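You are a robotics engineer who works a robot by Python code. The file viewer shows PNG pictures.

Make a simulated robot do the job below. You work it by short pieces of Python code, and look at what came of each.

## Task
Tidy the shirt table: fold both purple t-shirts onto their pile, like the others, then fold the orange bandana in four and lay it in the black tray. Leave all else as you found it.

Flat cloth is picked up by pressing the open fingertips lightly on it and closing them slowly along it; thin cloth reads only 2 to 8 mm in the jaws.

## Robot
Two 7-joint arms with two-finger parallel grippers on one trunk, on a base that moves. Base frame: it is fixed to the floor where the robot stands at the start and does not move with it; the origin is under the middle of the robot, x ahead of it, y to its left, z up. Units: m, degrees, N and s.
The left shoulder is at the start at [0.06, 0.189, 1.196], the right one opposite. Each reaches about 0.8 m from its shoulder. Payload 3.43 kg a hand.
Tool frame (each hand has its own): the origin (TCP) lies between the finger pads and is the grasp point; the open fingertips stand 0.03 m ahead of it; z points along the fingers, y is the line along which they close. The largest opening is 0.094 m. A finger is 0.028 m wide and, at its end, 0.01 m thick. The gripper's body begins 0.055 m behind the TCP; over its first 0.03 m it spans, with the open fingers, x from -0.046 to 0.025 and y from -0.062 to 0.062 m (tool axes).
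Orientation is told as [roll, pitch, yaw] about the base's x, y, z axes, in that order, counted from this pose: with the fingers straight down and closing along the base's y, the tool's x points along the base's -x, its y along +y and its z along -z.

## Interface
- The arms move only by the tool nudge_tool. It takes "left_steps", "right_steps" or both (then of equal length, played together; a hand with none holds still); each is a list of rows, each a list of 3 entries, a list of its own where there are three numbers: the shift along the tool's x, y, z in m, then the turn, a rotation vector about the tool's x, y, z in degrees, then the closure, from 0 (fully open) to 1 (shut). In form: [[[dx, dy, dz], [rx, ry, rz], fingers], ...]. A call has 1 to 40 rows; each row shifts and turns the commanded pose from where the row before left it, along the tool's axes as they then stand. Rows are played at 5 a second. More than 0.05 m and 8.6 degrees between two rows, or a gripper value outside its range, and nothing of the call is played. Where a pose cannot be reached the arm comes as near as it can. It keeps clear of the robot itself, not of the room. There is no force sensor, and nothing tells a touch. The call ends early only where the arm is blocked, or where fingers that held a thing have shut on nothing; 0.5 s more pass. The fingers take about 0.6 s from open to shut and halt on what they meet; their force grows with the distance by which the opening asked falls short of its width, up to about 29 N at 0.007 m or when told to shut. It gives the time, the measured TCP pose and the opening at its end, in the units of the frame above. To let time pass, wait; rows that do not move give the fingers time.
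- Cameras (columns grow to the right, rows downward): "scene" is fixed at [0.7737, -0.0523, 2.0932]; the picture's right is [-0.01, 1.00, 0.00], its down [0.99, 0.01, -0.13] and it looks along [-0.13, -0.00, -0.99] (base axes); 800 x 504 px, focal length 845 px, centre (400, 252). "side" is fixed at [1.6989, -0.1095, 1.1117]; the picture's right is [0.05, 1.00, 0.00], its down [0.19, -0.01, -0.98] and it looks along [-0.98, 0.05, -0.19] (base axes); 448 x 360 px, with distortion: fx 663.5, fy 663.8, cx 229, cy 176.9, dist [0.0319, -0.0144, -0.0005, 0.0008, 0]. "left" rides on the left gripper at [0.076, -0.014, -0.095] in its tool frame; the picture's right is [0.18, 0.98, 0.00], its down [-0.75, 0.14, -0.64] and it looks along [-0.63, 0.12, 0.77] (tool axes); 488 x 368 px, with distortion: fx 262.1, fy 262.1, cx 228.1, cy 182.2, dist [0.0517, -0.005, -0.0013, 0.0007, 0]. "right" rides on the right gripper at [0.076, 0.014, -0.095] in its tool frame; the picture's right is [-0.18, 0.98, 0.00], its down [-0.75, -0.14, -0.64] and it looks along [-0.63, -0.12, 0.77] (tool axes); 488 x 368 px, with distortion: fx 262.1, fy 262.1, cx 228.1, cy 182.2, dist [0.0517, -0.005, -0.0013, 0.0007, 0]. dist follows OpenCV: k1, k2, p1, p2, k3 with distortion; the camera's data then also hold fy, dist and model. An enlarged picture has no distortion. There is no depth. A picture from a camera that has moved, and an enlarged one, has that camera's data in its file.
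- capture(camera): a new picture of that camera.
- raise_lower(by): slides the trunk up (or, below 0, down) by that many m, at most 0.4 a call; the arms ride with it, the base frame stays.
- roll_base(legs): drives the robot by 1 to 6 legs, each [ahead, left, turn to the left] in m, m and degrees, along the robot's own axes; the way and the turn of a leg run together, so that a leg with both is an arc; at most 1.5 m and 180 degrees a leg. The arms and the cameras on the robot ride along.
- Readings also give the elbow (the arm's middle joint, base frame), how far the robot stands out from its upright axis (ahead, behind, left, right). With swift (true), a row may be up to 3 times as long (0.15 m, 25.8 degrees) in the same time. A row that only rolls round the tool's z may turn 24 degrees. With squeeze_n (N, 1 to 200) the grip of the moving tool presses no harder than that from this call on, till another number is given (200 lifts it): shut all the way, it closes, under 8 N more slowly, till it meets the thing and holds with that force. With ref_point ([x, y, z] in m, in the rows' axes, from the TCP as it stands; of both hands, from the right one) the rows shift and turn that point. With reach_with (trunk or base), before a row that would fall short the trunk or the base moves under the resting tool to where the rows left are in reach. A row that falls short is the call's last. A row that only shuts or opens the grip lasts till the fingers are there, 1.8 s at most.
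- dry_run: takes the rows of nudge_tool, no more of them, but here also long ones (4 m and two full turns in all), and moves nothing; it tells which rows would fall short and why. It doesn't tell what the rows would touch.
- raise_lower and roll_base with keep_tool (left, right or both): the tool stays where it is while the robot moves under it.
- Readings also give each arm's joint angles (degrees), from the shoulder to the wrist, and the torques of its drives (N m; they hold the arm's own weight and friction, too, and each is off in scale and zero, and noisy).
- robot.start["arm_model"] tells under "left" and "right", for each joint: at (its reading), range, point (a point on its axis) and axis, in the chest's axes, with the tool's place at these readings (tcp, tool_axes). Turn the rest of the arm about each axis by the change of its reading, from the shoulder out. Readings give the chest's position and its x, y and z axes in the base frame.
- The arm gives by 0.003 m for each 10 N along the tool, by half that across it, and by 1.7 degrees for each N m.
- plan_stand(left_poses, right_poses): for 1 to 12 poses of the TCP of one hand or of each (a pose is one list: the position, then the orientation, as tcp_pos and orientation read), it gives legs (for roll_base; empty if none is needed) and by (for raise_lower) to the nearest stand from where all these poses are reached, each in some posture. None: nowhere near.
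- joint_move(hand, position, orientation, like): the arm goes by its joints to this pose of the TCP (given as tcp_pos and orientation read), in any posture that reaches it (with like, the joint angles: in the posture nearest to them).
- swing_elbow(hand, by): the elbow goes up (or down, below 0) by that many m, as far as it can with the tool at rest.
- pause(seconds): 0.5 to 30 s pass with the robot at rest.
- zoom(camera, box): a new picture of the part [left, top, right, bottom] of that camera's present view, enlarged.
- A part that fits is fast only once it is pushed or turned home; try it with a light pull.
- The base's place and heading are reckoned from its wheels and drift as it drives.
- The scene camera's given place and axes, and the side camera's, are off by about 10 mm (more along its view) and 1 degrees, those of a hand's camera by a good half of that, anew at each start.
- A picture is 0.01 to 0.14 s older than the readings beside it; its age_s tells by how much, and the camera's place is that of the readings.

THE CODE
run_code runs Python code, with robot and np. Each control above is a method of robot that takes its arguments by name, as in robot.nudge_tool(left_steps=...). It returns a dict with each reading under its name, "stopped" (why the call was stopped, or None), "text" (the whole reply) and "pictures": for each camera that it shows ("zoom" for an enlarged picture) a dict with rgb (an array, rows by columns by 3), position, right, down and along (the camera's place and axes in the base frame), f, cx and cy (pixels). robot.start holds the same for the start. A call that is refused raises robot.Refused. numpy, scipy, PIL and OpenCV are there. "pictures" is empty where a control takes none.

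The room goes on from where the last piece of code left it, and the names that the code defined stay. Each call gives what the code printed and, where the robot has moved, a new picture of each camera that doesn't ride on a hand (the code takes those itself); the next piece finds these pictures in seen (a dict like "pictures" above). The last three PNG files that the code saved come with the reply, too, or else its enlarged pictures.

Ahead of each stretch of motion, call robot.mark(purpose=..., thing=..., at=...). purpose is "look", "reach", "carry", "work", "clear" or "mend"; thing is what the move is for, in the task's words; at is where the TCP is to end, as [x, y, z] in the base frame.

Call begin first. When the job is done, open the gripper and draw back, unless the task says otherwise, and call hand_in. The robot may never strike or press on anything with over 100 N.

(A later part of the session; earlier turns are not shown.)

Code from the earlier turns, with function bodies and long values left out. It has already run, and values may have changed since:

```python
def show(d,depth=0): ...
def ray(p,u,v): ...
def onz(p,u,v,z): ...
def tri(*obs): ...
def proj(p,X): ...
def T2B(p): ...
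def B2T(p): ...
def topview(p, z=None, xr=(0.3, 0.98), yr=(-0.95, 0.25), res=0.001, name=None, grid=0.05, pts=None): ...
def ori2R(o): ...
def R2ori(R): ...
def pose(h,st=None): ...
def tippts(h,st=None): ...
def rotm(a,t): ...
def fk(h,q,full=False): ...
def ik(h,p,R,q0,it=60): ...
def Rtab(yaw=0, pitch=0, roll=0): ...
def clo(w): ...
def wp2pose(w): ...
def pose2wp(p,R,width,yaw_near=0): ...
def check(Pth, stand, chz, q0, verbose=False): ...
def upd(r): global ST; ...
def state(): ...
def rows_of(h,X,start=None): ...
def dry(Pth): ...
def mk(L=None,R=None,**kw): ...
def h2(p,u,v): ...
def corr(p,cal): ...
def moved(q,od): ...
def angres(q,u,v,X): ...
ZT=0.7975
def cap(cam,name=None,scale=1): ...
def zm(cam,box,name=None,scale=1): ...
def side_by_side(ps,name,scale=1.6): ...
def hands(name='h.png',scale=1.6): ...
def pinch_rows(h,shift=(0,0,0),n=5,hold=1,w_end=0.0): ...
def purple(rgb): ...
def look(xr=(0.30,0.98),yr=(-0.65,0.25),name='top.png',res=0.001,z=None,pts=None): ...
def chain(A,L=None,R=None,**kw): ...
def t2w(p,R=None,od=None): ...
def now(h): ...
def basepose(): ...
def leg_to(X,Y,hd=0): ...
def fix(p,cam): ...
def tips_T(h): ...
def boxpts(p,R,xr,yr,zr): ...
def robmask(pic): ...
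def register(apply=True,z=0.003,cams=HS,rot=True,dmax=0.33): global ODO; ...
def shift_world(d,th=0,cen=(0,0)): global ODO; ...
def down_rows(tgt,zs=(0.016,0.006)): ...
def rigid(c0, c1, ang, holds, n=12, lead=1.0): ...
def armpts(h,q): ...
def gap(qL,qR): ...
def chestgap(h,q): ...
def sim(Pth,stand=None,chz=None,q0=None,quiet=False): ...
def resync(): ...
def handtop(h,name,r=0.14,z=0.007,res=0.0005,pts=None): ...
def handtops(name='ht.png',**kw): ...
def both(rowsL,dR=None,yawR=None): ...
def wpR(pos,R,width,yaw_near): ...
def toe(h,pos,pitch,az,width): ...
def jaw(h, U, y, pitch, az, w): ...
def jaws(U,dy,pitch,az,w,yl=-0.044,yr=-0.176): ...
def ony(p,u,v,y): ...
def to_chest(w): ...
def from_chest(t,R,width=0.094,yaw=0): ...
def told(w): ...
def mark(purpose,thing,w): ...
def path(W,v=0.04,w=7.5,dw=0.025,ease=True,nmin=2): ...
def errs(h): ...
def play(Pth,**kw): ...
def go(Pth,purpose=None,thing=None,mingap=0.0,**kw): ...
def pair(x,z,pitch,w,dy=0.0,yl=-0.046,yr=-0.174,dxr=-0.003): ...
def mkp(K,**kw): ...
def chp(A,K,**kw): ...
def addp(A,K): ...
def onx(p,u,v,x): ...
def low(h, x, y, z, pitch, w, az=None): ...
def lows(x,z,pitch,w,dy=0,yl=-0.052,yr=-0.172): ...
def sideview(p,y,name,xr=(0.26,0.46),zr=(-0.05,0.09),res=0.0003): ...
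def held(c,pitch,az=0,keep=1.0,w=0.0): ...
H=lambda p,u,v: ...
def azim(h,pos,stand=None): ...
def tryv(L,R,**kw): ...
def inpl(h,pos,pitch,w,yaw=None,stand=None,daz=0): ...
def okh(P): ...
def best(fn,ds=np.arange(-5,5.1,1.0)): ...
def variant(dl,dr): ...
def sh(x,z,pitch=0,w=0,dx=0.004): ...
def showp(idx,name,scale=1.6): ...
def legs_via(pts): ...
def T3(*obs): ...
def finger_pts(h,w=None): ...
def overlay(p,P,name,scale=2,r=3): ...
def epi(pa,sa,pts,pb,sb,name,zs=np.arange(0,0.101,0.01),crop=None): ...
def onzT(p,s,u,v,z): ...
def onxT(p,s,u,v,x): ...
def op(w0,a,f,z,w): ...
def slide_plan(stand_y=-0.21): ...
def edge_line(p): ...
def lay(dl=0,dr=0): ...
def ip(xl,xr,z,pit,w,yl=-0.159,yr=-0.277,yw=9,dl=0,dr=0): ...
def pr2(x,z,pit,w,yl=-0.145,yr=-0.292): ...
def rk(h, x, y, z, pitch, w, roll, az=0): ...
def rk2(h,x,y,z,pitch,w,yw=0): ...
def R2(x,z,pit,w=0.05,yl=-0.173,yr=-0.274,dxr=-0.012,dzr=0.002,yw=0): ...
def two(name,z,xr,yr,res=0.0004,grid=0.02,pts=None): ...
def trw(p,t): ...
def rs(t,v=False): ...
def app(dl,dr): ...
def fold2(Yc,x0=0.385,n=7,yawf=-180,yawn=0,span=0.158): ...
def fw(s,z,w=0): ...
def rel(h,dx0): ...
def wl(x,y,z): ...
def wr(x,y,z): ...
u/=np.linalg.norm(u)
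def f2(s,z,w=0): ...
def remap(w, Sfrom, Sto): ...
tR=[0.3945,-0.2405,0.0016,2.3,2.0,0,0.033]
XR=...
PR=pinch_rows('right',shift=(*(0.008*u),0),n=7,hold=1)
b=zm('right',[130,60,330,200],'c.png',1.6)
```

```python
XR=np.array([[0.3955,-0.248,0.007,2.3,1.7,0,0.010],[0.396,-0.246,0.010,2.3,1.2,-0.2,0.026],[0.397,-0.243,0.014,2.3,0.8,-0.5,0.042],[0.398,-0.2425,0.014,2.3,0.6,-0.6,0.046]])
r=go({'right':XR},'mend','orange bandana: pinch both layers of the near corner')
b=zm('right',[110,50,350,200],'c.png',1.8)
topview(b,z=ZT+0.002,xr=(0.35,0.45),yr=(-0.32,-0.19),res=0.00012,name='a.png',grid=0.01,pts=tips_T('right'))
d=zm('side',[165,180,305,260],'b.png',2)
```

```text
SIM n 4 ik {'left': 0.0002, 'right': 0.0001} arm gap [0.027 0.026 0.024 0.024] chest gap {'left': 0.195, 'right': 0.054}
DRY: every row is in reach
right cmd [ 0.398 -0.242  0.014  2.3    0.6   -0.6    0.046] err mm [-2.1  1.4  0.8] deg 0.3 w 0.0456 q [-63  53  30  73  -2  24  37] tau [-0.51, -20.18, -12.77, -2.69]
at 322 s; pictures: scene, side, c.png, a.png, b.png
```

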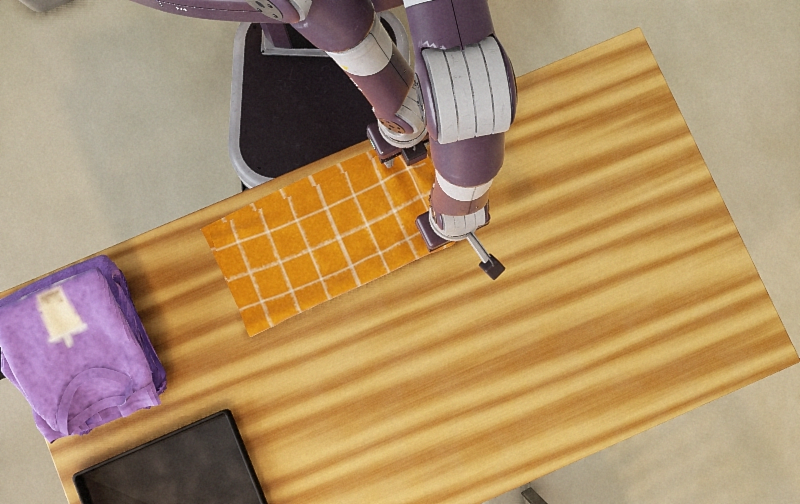

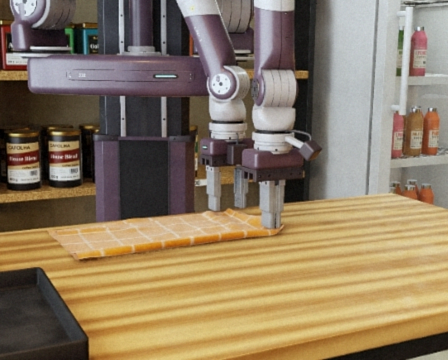

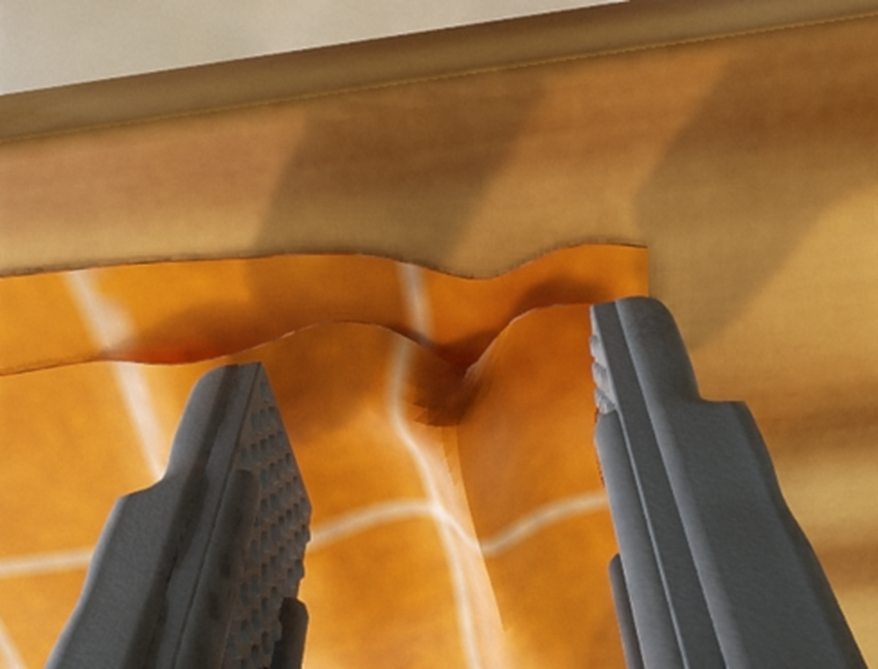

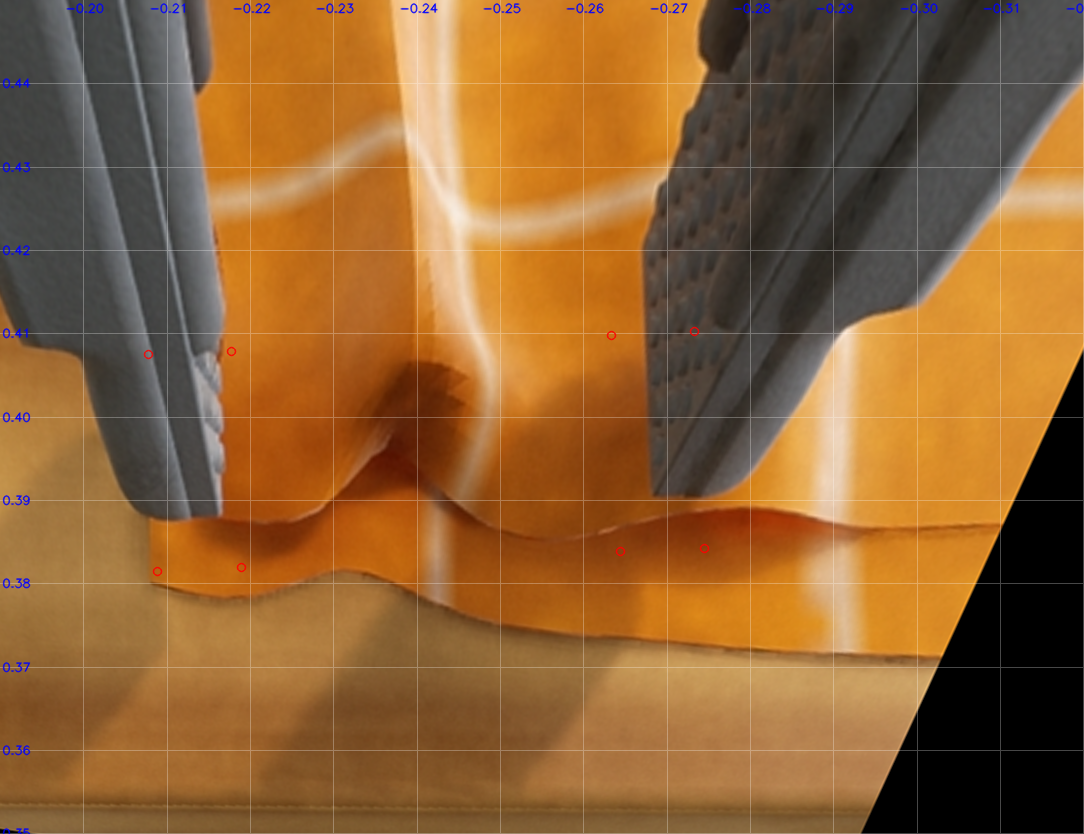

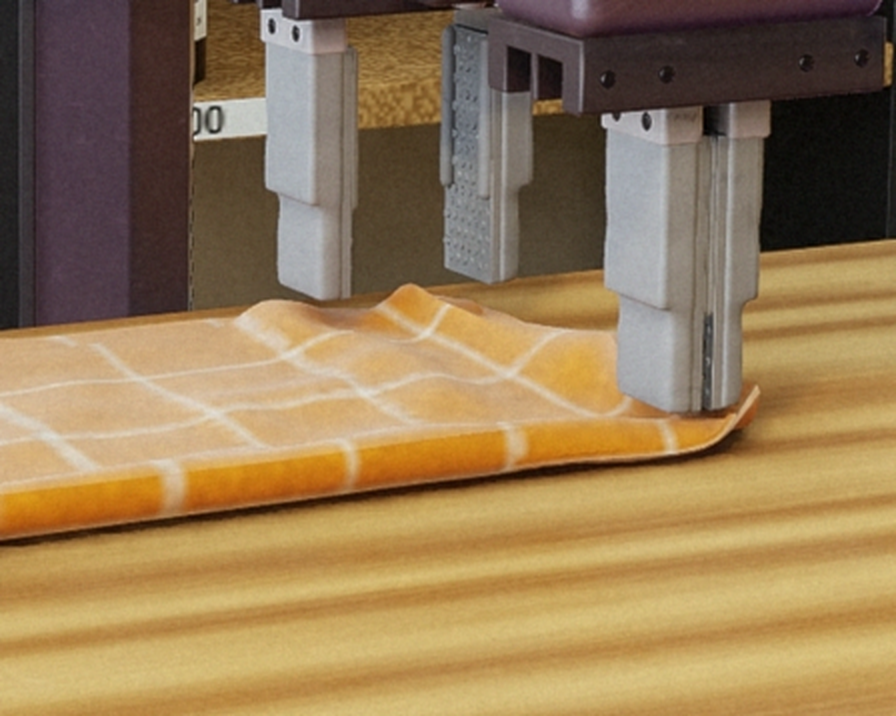

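```python
tR=[0.397,-0.2388,0.0008,2.3,0.6,-0.6,0.045]
r=go({'right':np.array(down_rows(tR,(0.009,0.004))+[tR])},'mend','orange bandana: pinch both layers of the near corner')
b=zm('right',[110,50,350,200],'a.png',1.6)
PR=pinch_rows('right',shift=(*(0.010*u),0),n=8,hold=1)
play({'right':PR[:4]})
b=zm('right',[130,60,330,200],'c.png',1.6); d=zm('side',[165,180,305,260],'b.png',2)
```

```text
SIM n 4 ik {'left': 0.0002, 'right': 0.0002} arm gap [0.022 0.023 0.023 0.023] chest gap {'left': 0.195, 'right': 0.056}
DRY: every row is in reach
right cmd [ 0.397 -0.239  0.001  2.3    0.6   -0.6    0.045] err mm [-2.2  1.9  3. ] deg 0.3 w 0.0445 q [-63  55  30  71  -2  24  37] tau [-0.88, -16.34, -9.54, -1.78]
right cmd [ 0.397 -0.244  0.001  2.3    0.6   -0.6    0.022] err mm [-1.8  3.2  3.2] deg 0.4 w 0.022 q [-63  55  30  72  -2  23  36] tau [-0.25, -17.79, -9.39, -1.44]
at 325 s; pictures: scene, side, a.png, c.png, b.png
```

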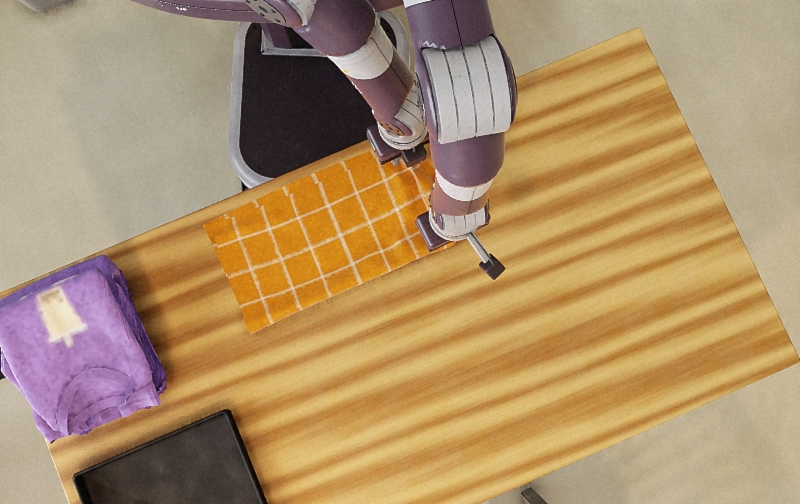

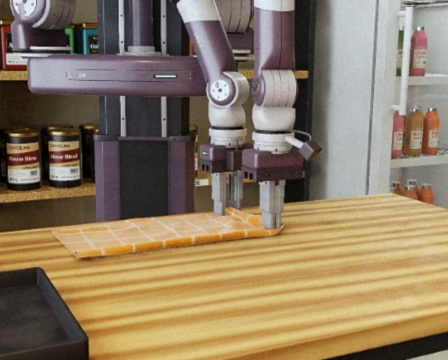

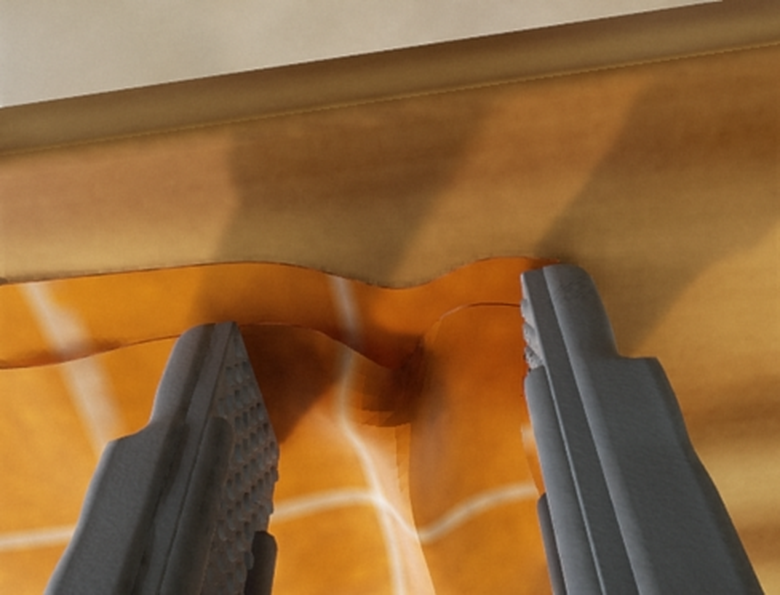

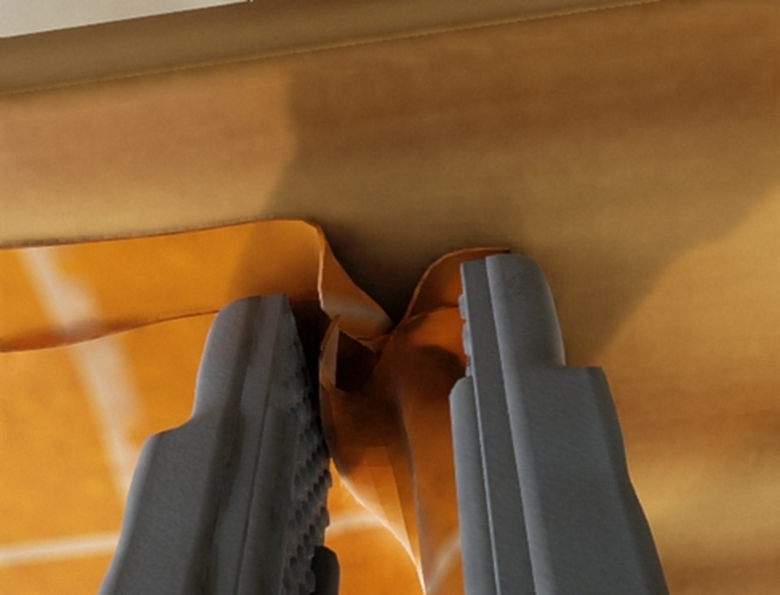

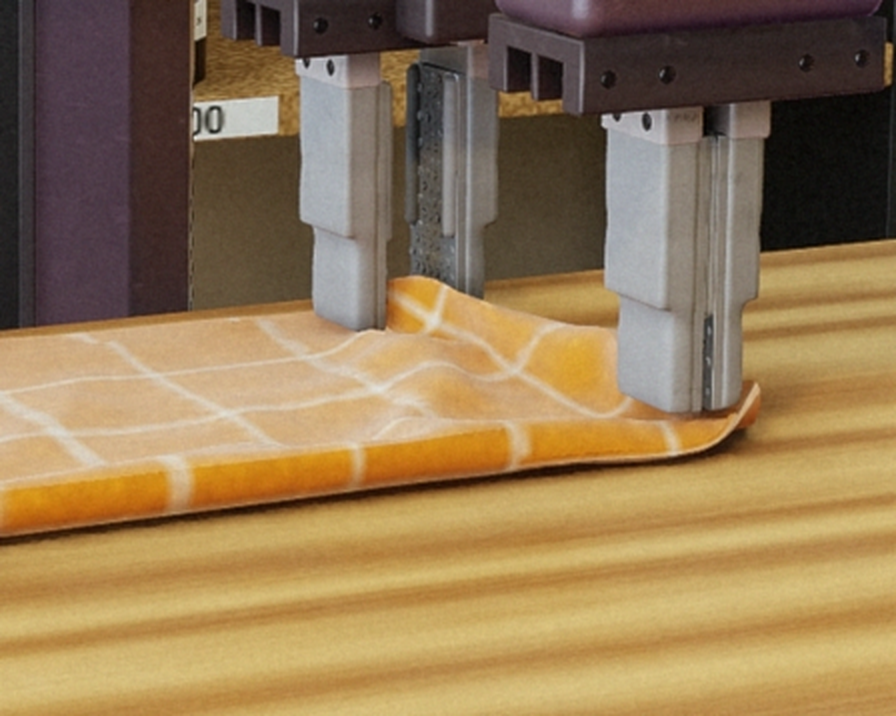

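```python
play({'right':PR[4:]})
b=zm('right',[130,60,330,200],'c.png',1.6); look((0.33,0.62),(-0.62,-0.16),'a.png',0.0004,0.004); d=zm('side',[165,180,305,260],'b.png',2)
```

```text
right cmd [ 0.397 -0.249  0.001  2.3    0.6   -0.6    0.   ] err mm [-1.3  3.2  3.8] deg 0.4 w 0.009 q [-62  54  30  72  -2  23  36] tau [0.14, -15.3, -9.22, -1.68]
at 326 s; pictures: scene, side, c.png, a.png, b.png
```

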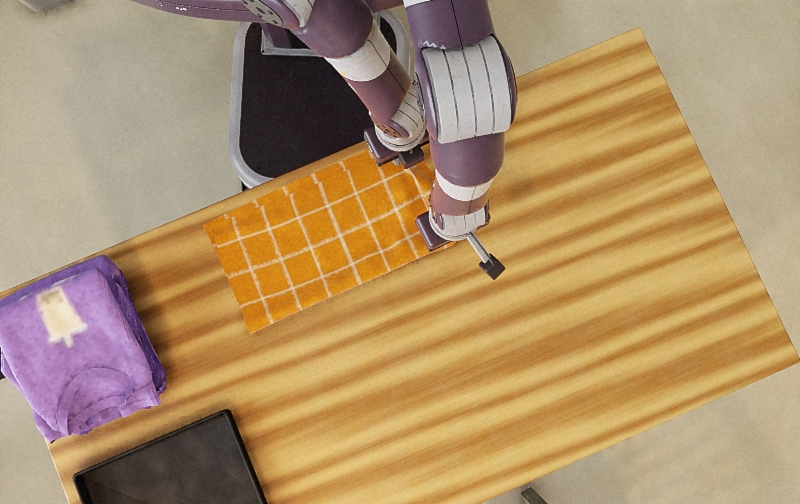

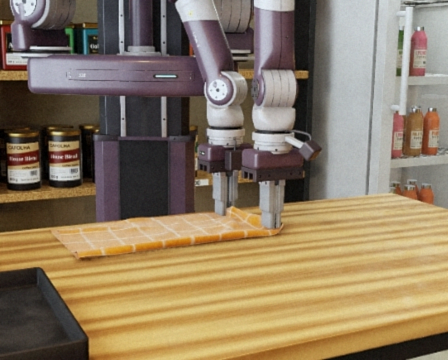

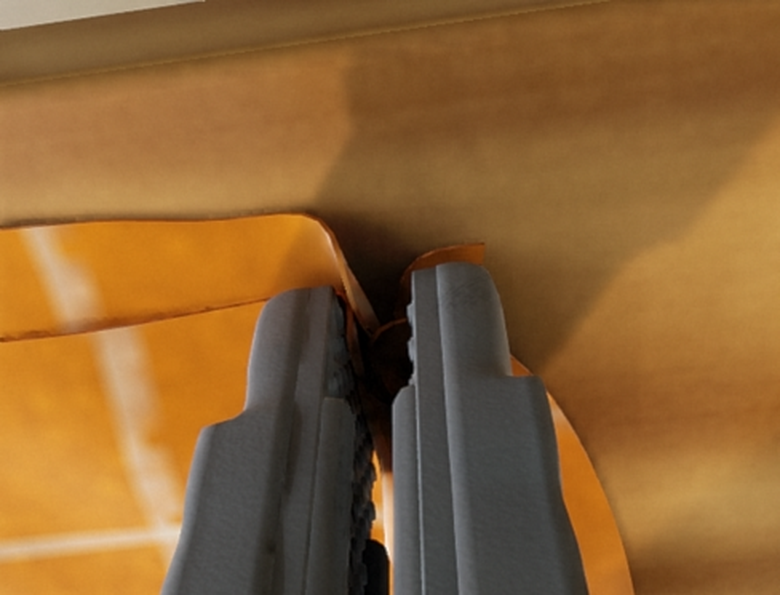

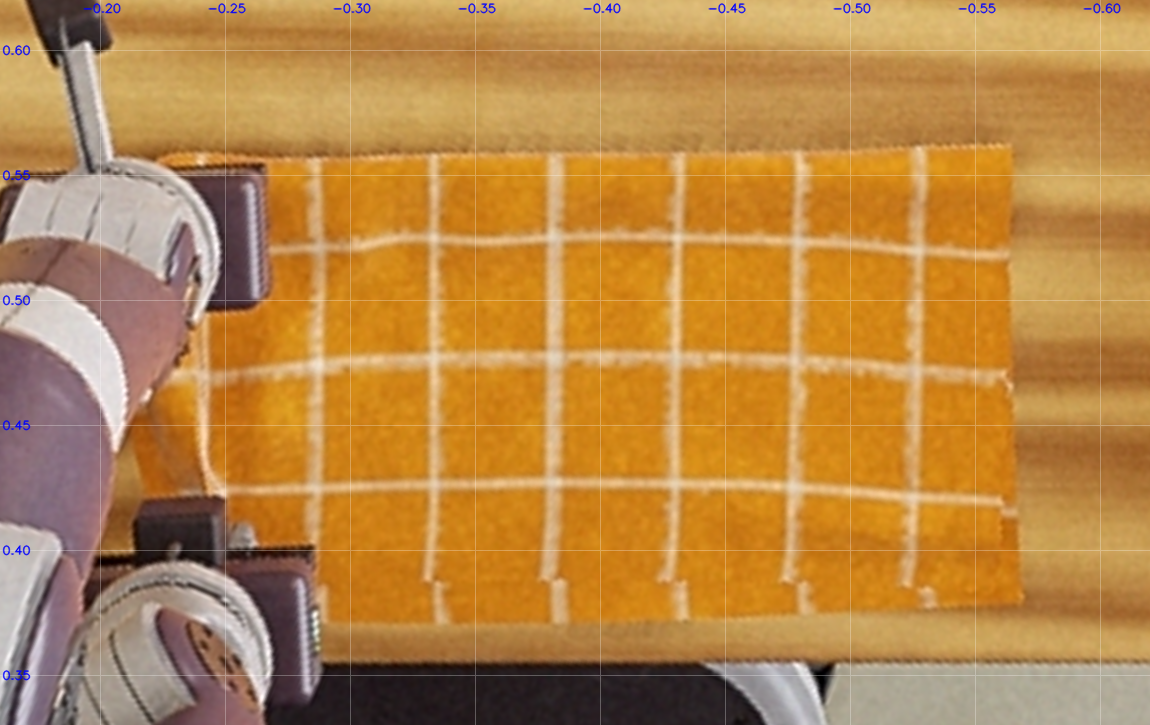

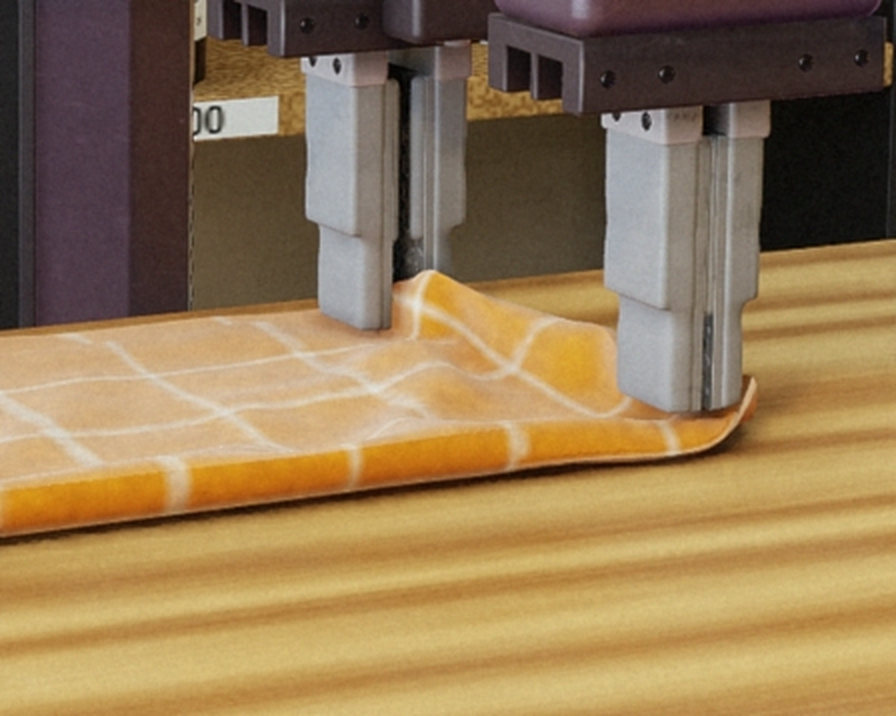

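```python
sL=np.array([0.5435,-0.232]); sR=np.array([0.397,-0.248]); eL=np.array([0.547,-0.527]); eR=np.array([0.398,-0.512])
def f3(s,z,w=0):
    Lp=sL+(eL-sL)*s; Rp=sR+(eR-sR)*s
    return np.array([*Lp,0.008+(z-0.008)*1.12,-177.7-1.0*s,0,0,w]),np.array([*Rp,z,2.3-1.0*s,0,0,w])
K=[f3(0.02,0.022),f3(0.10,0.055),f3(0.27,0.095),f3(0.5,0.117)]
P=mkp(K,v=0.024)
r=go(P,'work','orange bandana: second fold')
hands('c.png'); d=zm('side',[30,110,290,280],'b.png',2.2)
```

```text
SIM n 10 ik {'left': 0.0002, 'right': 0.0002} arm gap [0.029 0.032 0.034 0.034 0.034 0.034 0.034 0.034 0.035 0.035] chest gap {'left': 0.196, 'right': 0.045}
DRY: every row is in reach
left cmd [   0.545   -0.38     0.13  -178.2     -0.      -0.       0.   ] err mm [-1.1  1.2  1. ] deg 0.2 w 0.0016 q [  -8   34   22   96    0   27 -144] tau [-1.1, -19.25, -12.27, -4.53]
right cmd [ 0.398 -0.38   0.117  1.8   -0.    -0.     0.   ] err mm [-2.3  1.7  0.9] deg 0.4 w 0.0025 q [-45  27  34  96   0  23  18] tau [-1.19, -15.86, -12.1, -2.5]
at 328 s; pictures: scene, side, c.png, b.png
```

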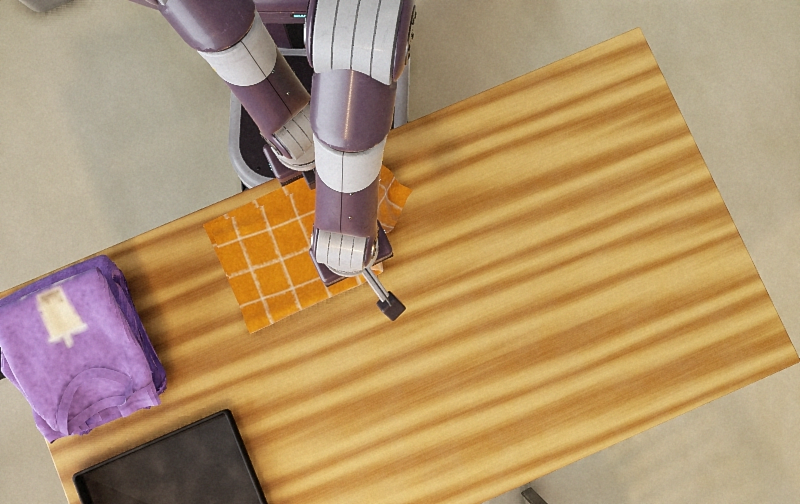

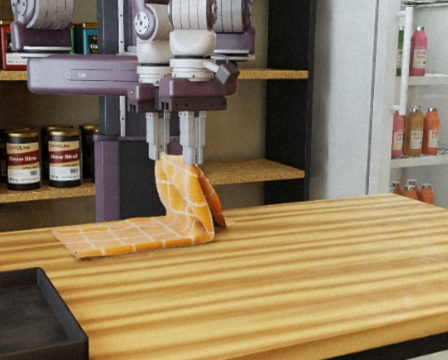

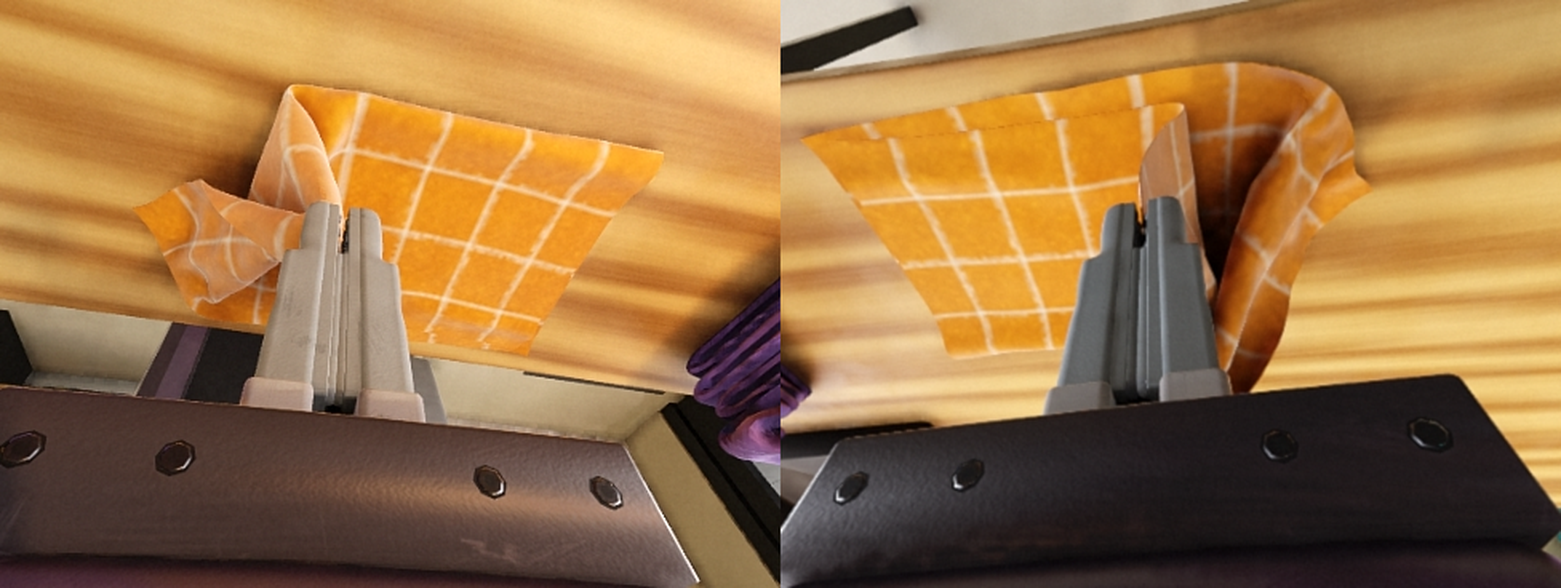

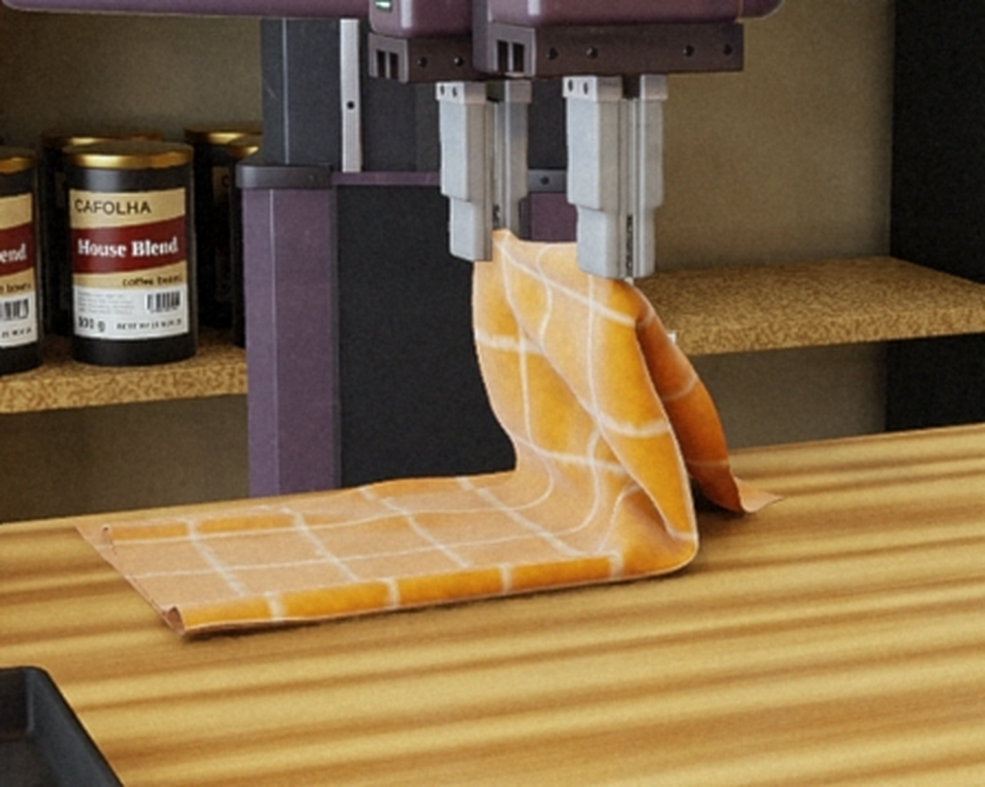

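```python
K=[f3(0.73,0.095),f3(0.90,0.055),f3(1.0,0.02)]
P=mkp(K,v=0.024)
r=go(P,'work','orange bandana: second fold')
hands('c.png'); d=zm('side',[30,150,250,280],'b.png',2.2); look((0.33,0.62),(-0.62,-0.26),'a.png',0.0004,0.006)
```

```text
SIM n 9 ik {'left': 0.0003, 'right': 0.0002} arm gap [0.035 0.035 0.035 0.036 0.034 0.031 0.028 0.025 0.024] chest gap {'left': 0.207, 'right': 0.095}
DRY: every row is in reach
left cmd [   0.547   -0.527    0.021 -178.7     -0.      -0.       0.   ] err mm [-1.7  1.1  1.4] deg 0.3 w 0.0016 q [ -22   66   15   64    0   35 -131] tau [-1.11, -25.08, -13.48, -5.2]
right cmd [ 0.398 -0.512  0.02   1.3   -0.    -0.     0.   ] err mm [-1.4  1.   0.8] deg 0.4 w 0.0025 q [-24  40  40  90   0  10  -2] tau [-1.15, -16.78, -10.97, -1.65]
at 331 s; pictures: scene, side, c.png, b.png, a.png
```

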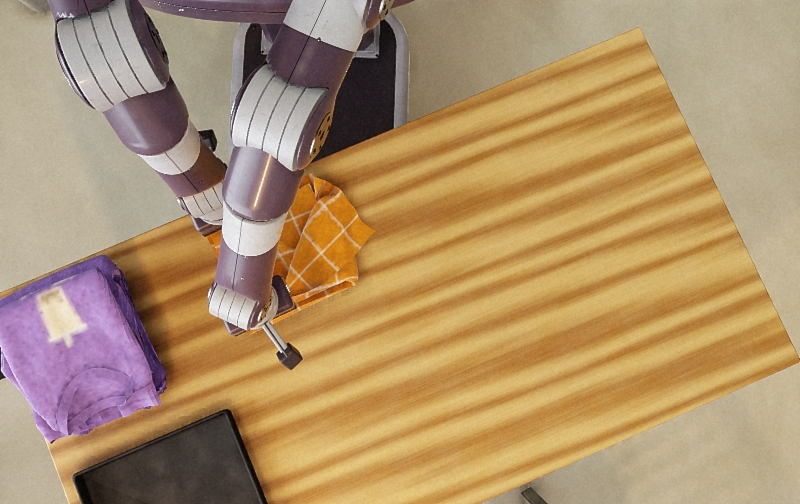

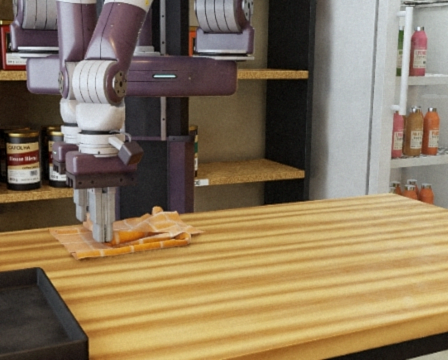

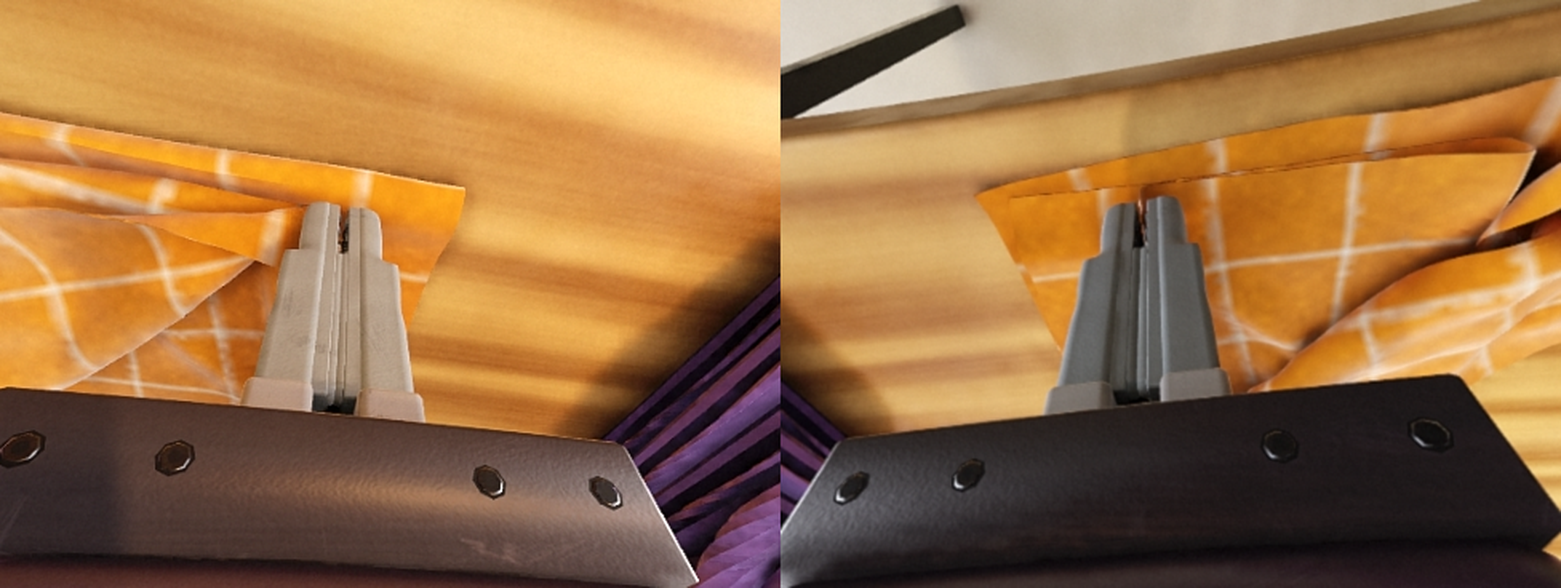

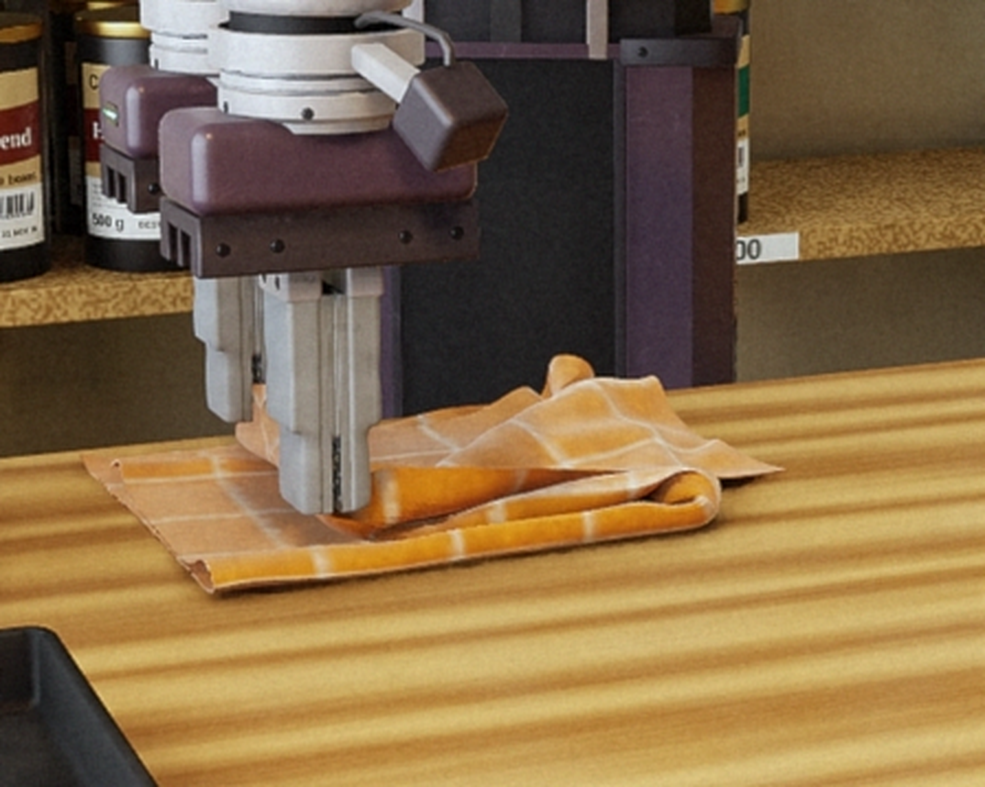

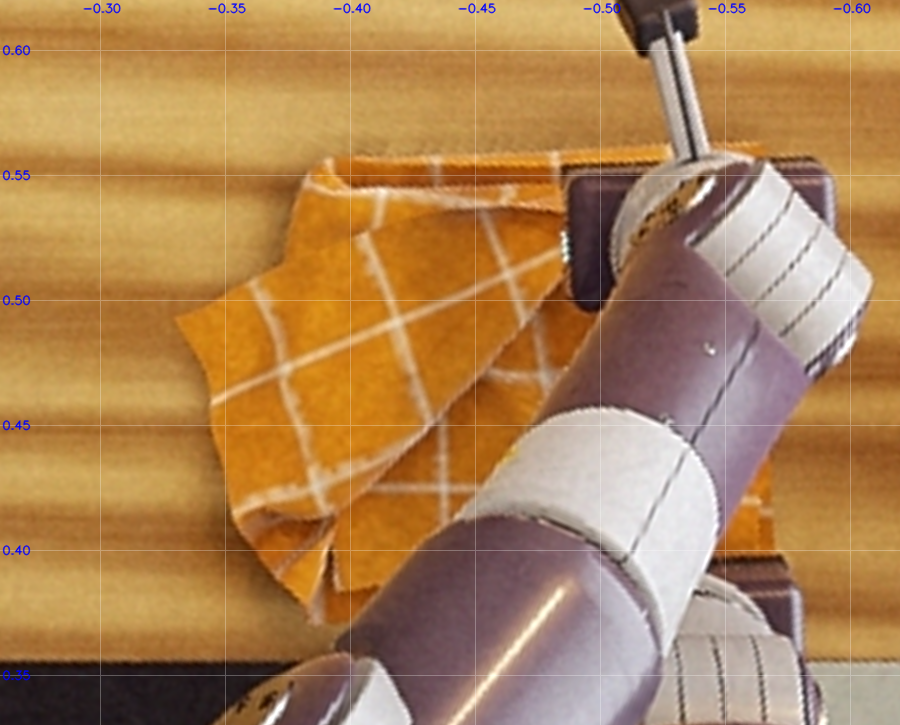

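```python
a=zm('left',[40,70,310,250],'a.png',2.2); b=zm('right',[100,70,370,250],'c.png',2.2)
two('b.png',0.007,(0.34,0.60),(-0.60,-0.34),res=0.0004,grid=0.02)
```

```text
at 331 s; pictures: a.png, c.png, b.png
```

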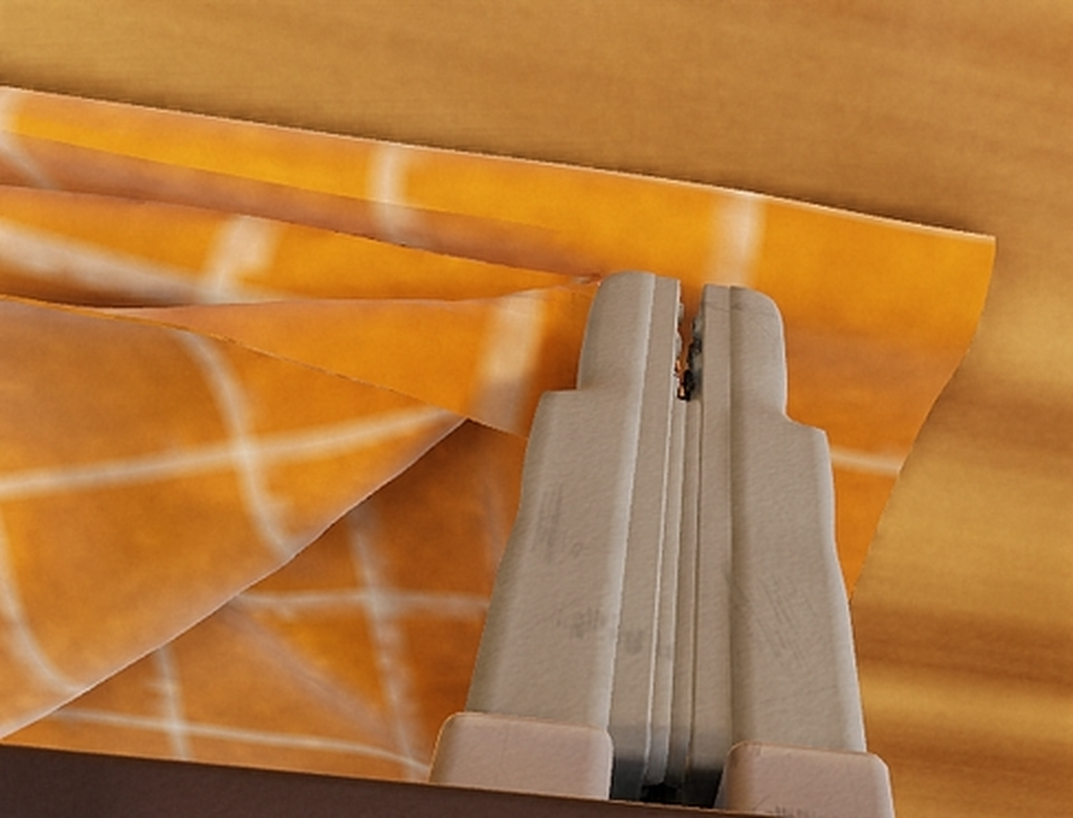

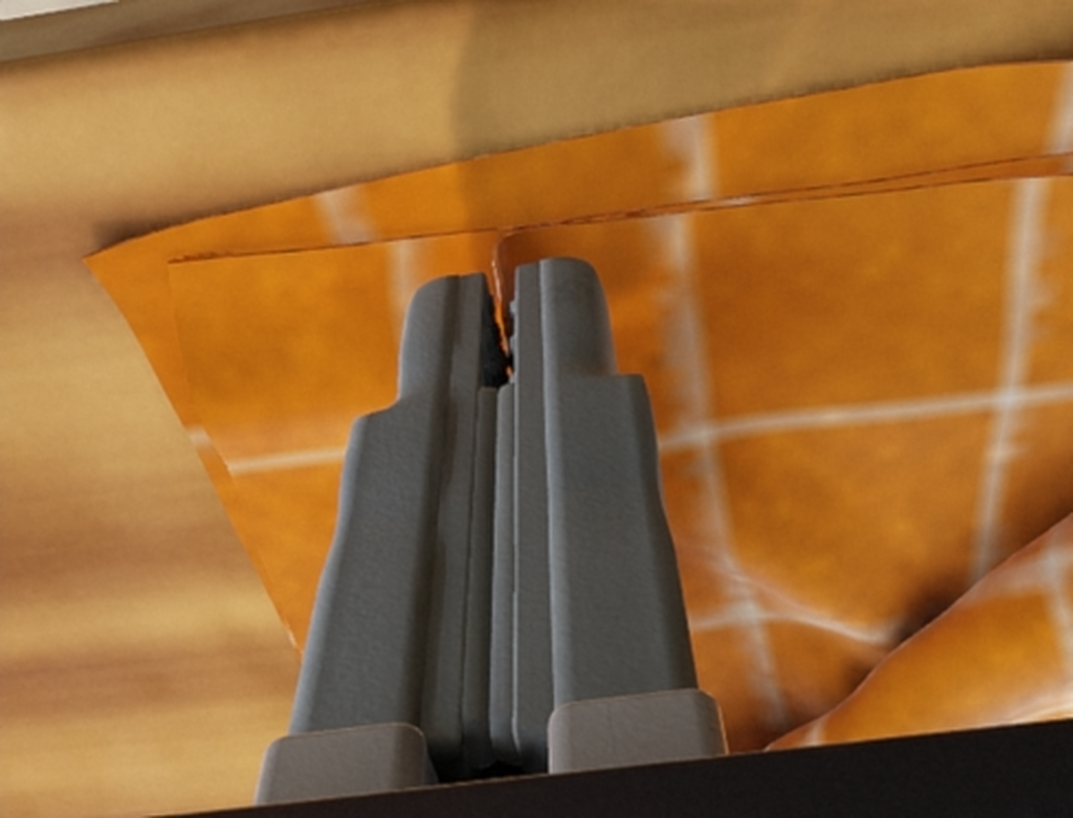

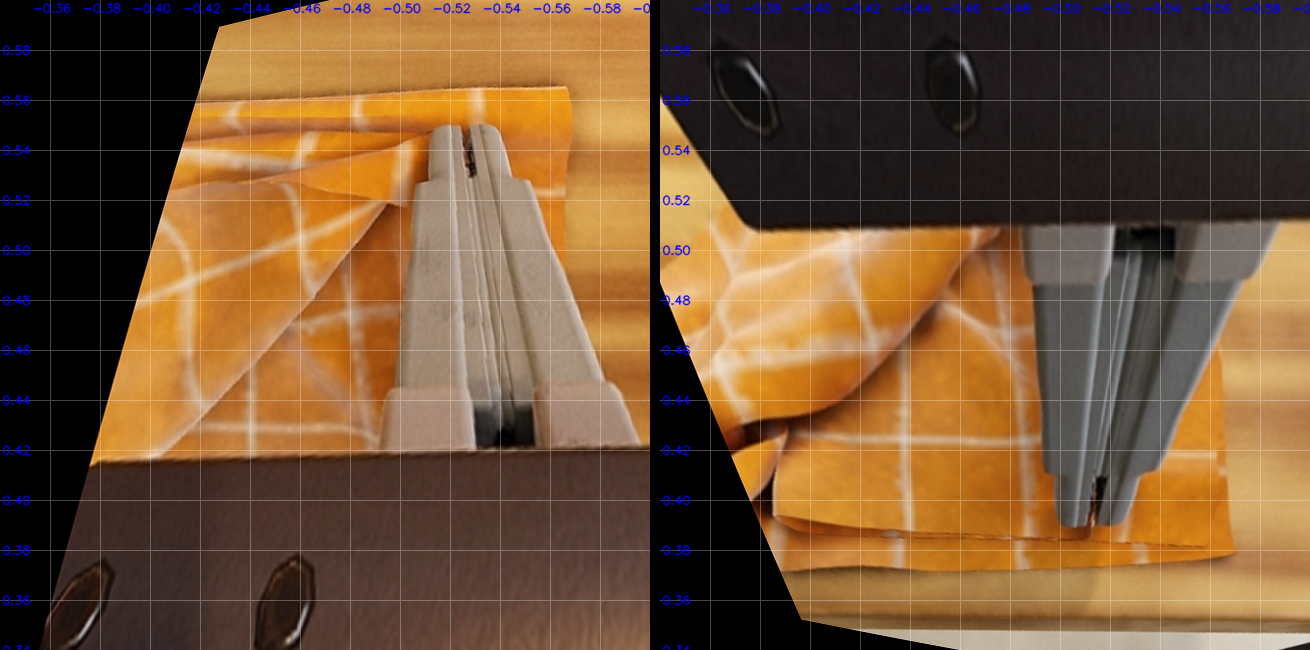

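```python
XL=np.array([[0.554,-0.536,0.019,-178.7,0,0,0],[0.561,-0.545,0.016,-178.7,0,0,0],[0.562,-0.549,0.015,-178.7,0,0,0],[0.562,-0.555,0.0145,-178.7,0,-1,0.014],[0.560,-0.564,0.015,-178.7,1,-3,0.028],[0.558,-0.576,0.016,-178.7,2,-5,0.034],[0.556,-0.588,0.018,-178.7,3,-7,0.034],[0.554,-0.592,0.036,-178.7,3,-7,0.034]])
XR=np.array([[0.398,-0.513,0.017,1.3,0,0,0],[0.398,-0.515,0.013,1.3,0,0,0],[0.398,-0.521,0.0115,1.3,0,0,0.014],[0.398,-0.532,0.0105,1.3,0,0,0.028],[0.398,-0.548,0.0105,1.3,0,0,0.036],[0.398,-0.566,0.0105,1.3,0,0,0.036],[0.398,-0.583,0.0115,1.3,0,0,0.036],[0.396,-0.590,0.032,1.3,0,0,0.036]])
r=go({'left':XL,'right':XR},'clear','orange bandana: second fold')
if r: hands('c.png'); d=zm('side',[20,170,230,280],'b.png',2.2); look((0.33,0.62),(-0.62,-0.26),'a.png',0.0004,0.006)
```

```text
SIM n 8 ik {'left': 0.0003, 'right': 0.0003} arm gap [0.022 0.022 0.023 0.029 0.035 0.041 0.038 0.039] chest gap {'left': 0.193, 'right': 0.156}
DRY: every row is in reach
left cmd [   0.554   -0.592    0.036 -178.7      3.      -7.       0.034] err mm [-1.4  1.3  1.3] deg 0.2 w 0.0335 q [ -25   69   12   58    4   34 -131] tau [-1.35, -25.54, -14.43, -6.01]
right cmd [ 0.396 -0.59   0.032  1.3    0.     0.     0.036] err mm [-2.3  0.9  0.7] deg 0.1 w 0.0357 q [-11  39  39  90   0  12 -16] tau [-0.98, -17.3, -11.33, -1.85]
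at 334 s; pictures: scene, side, c.png, b.png, a.png
```

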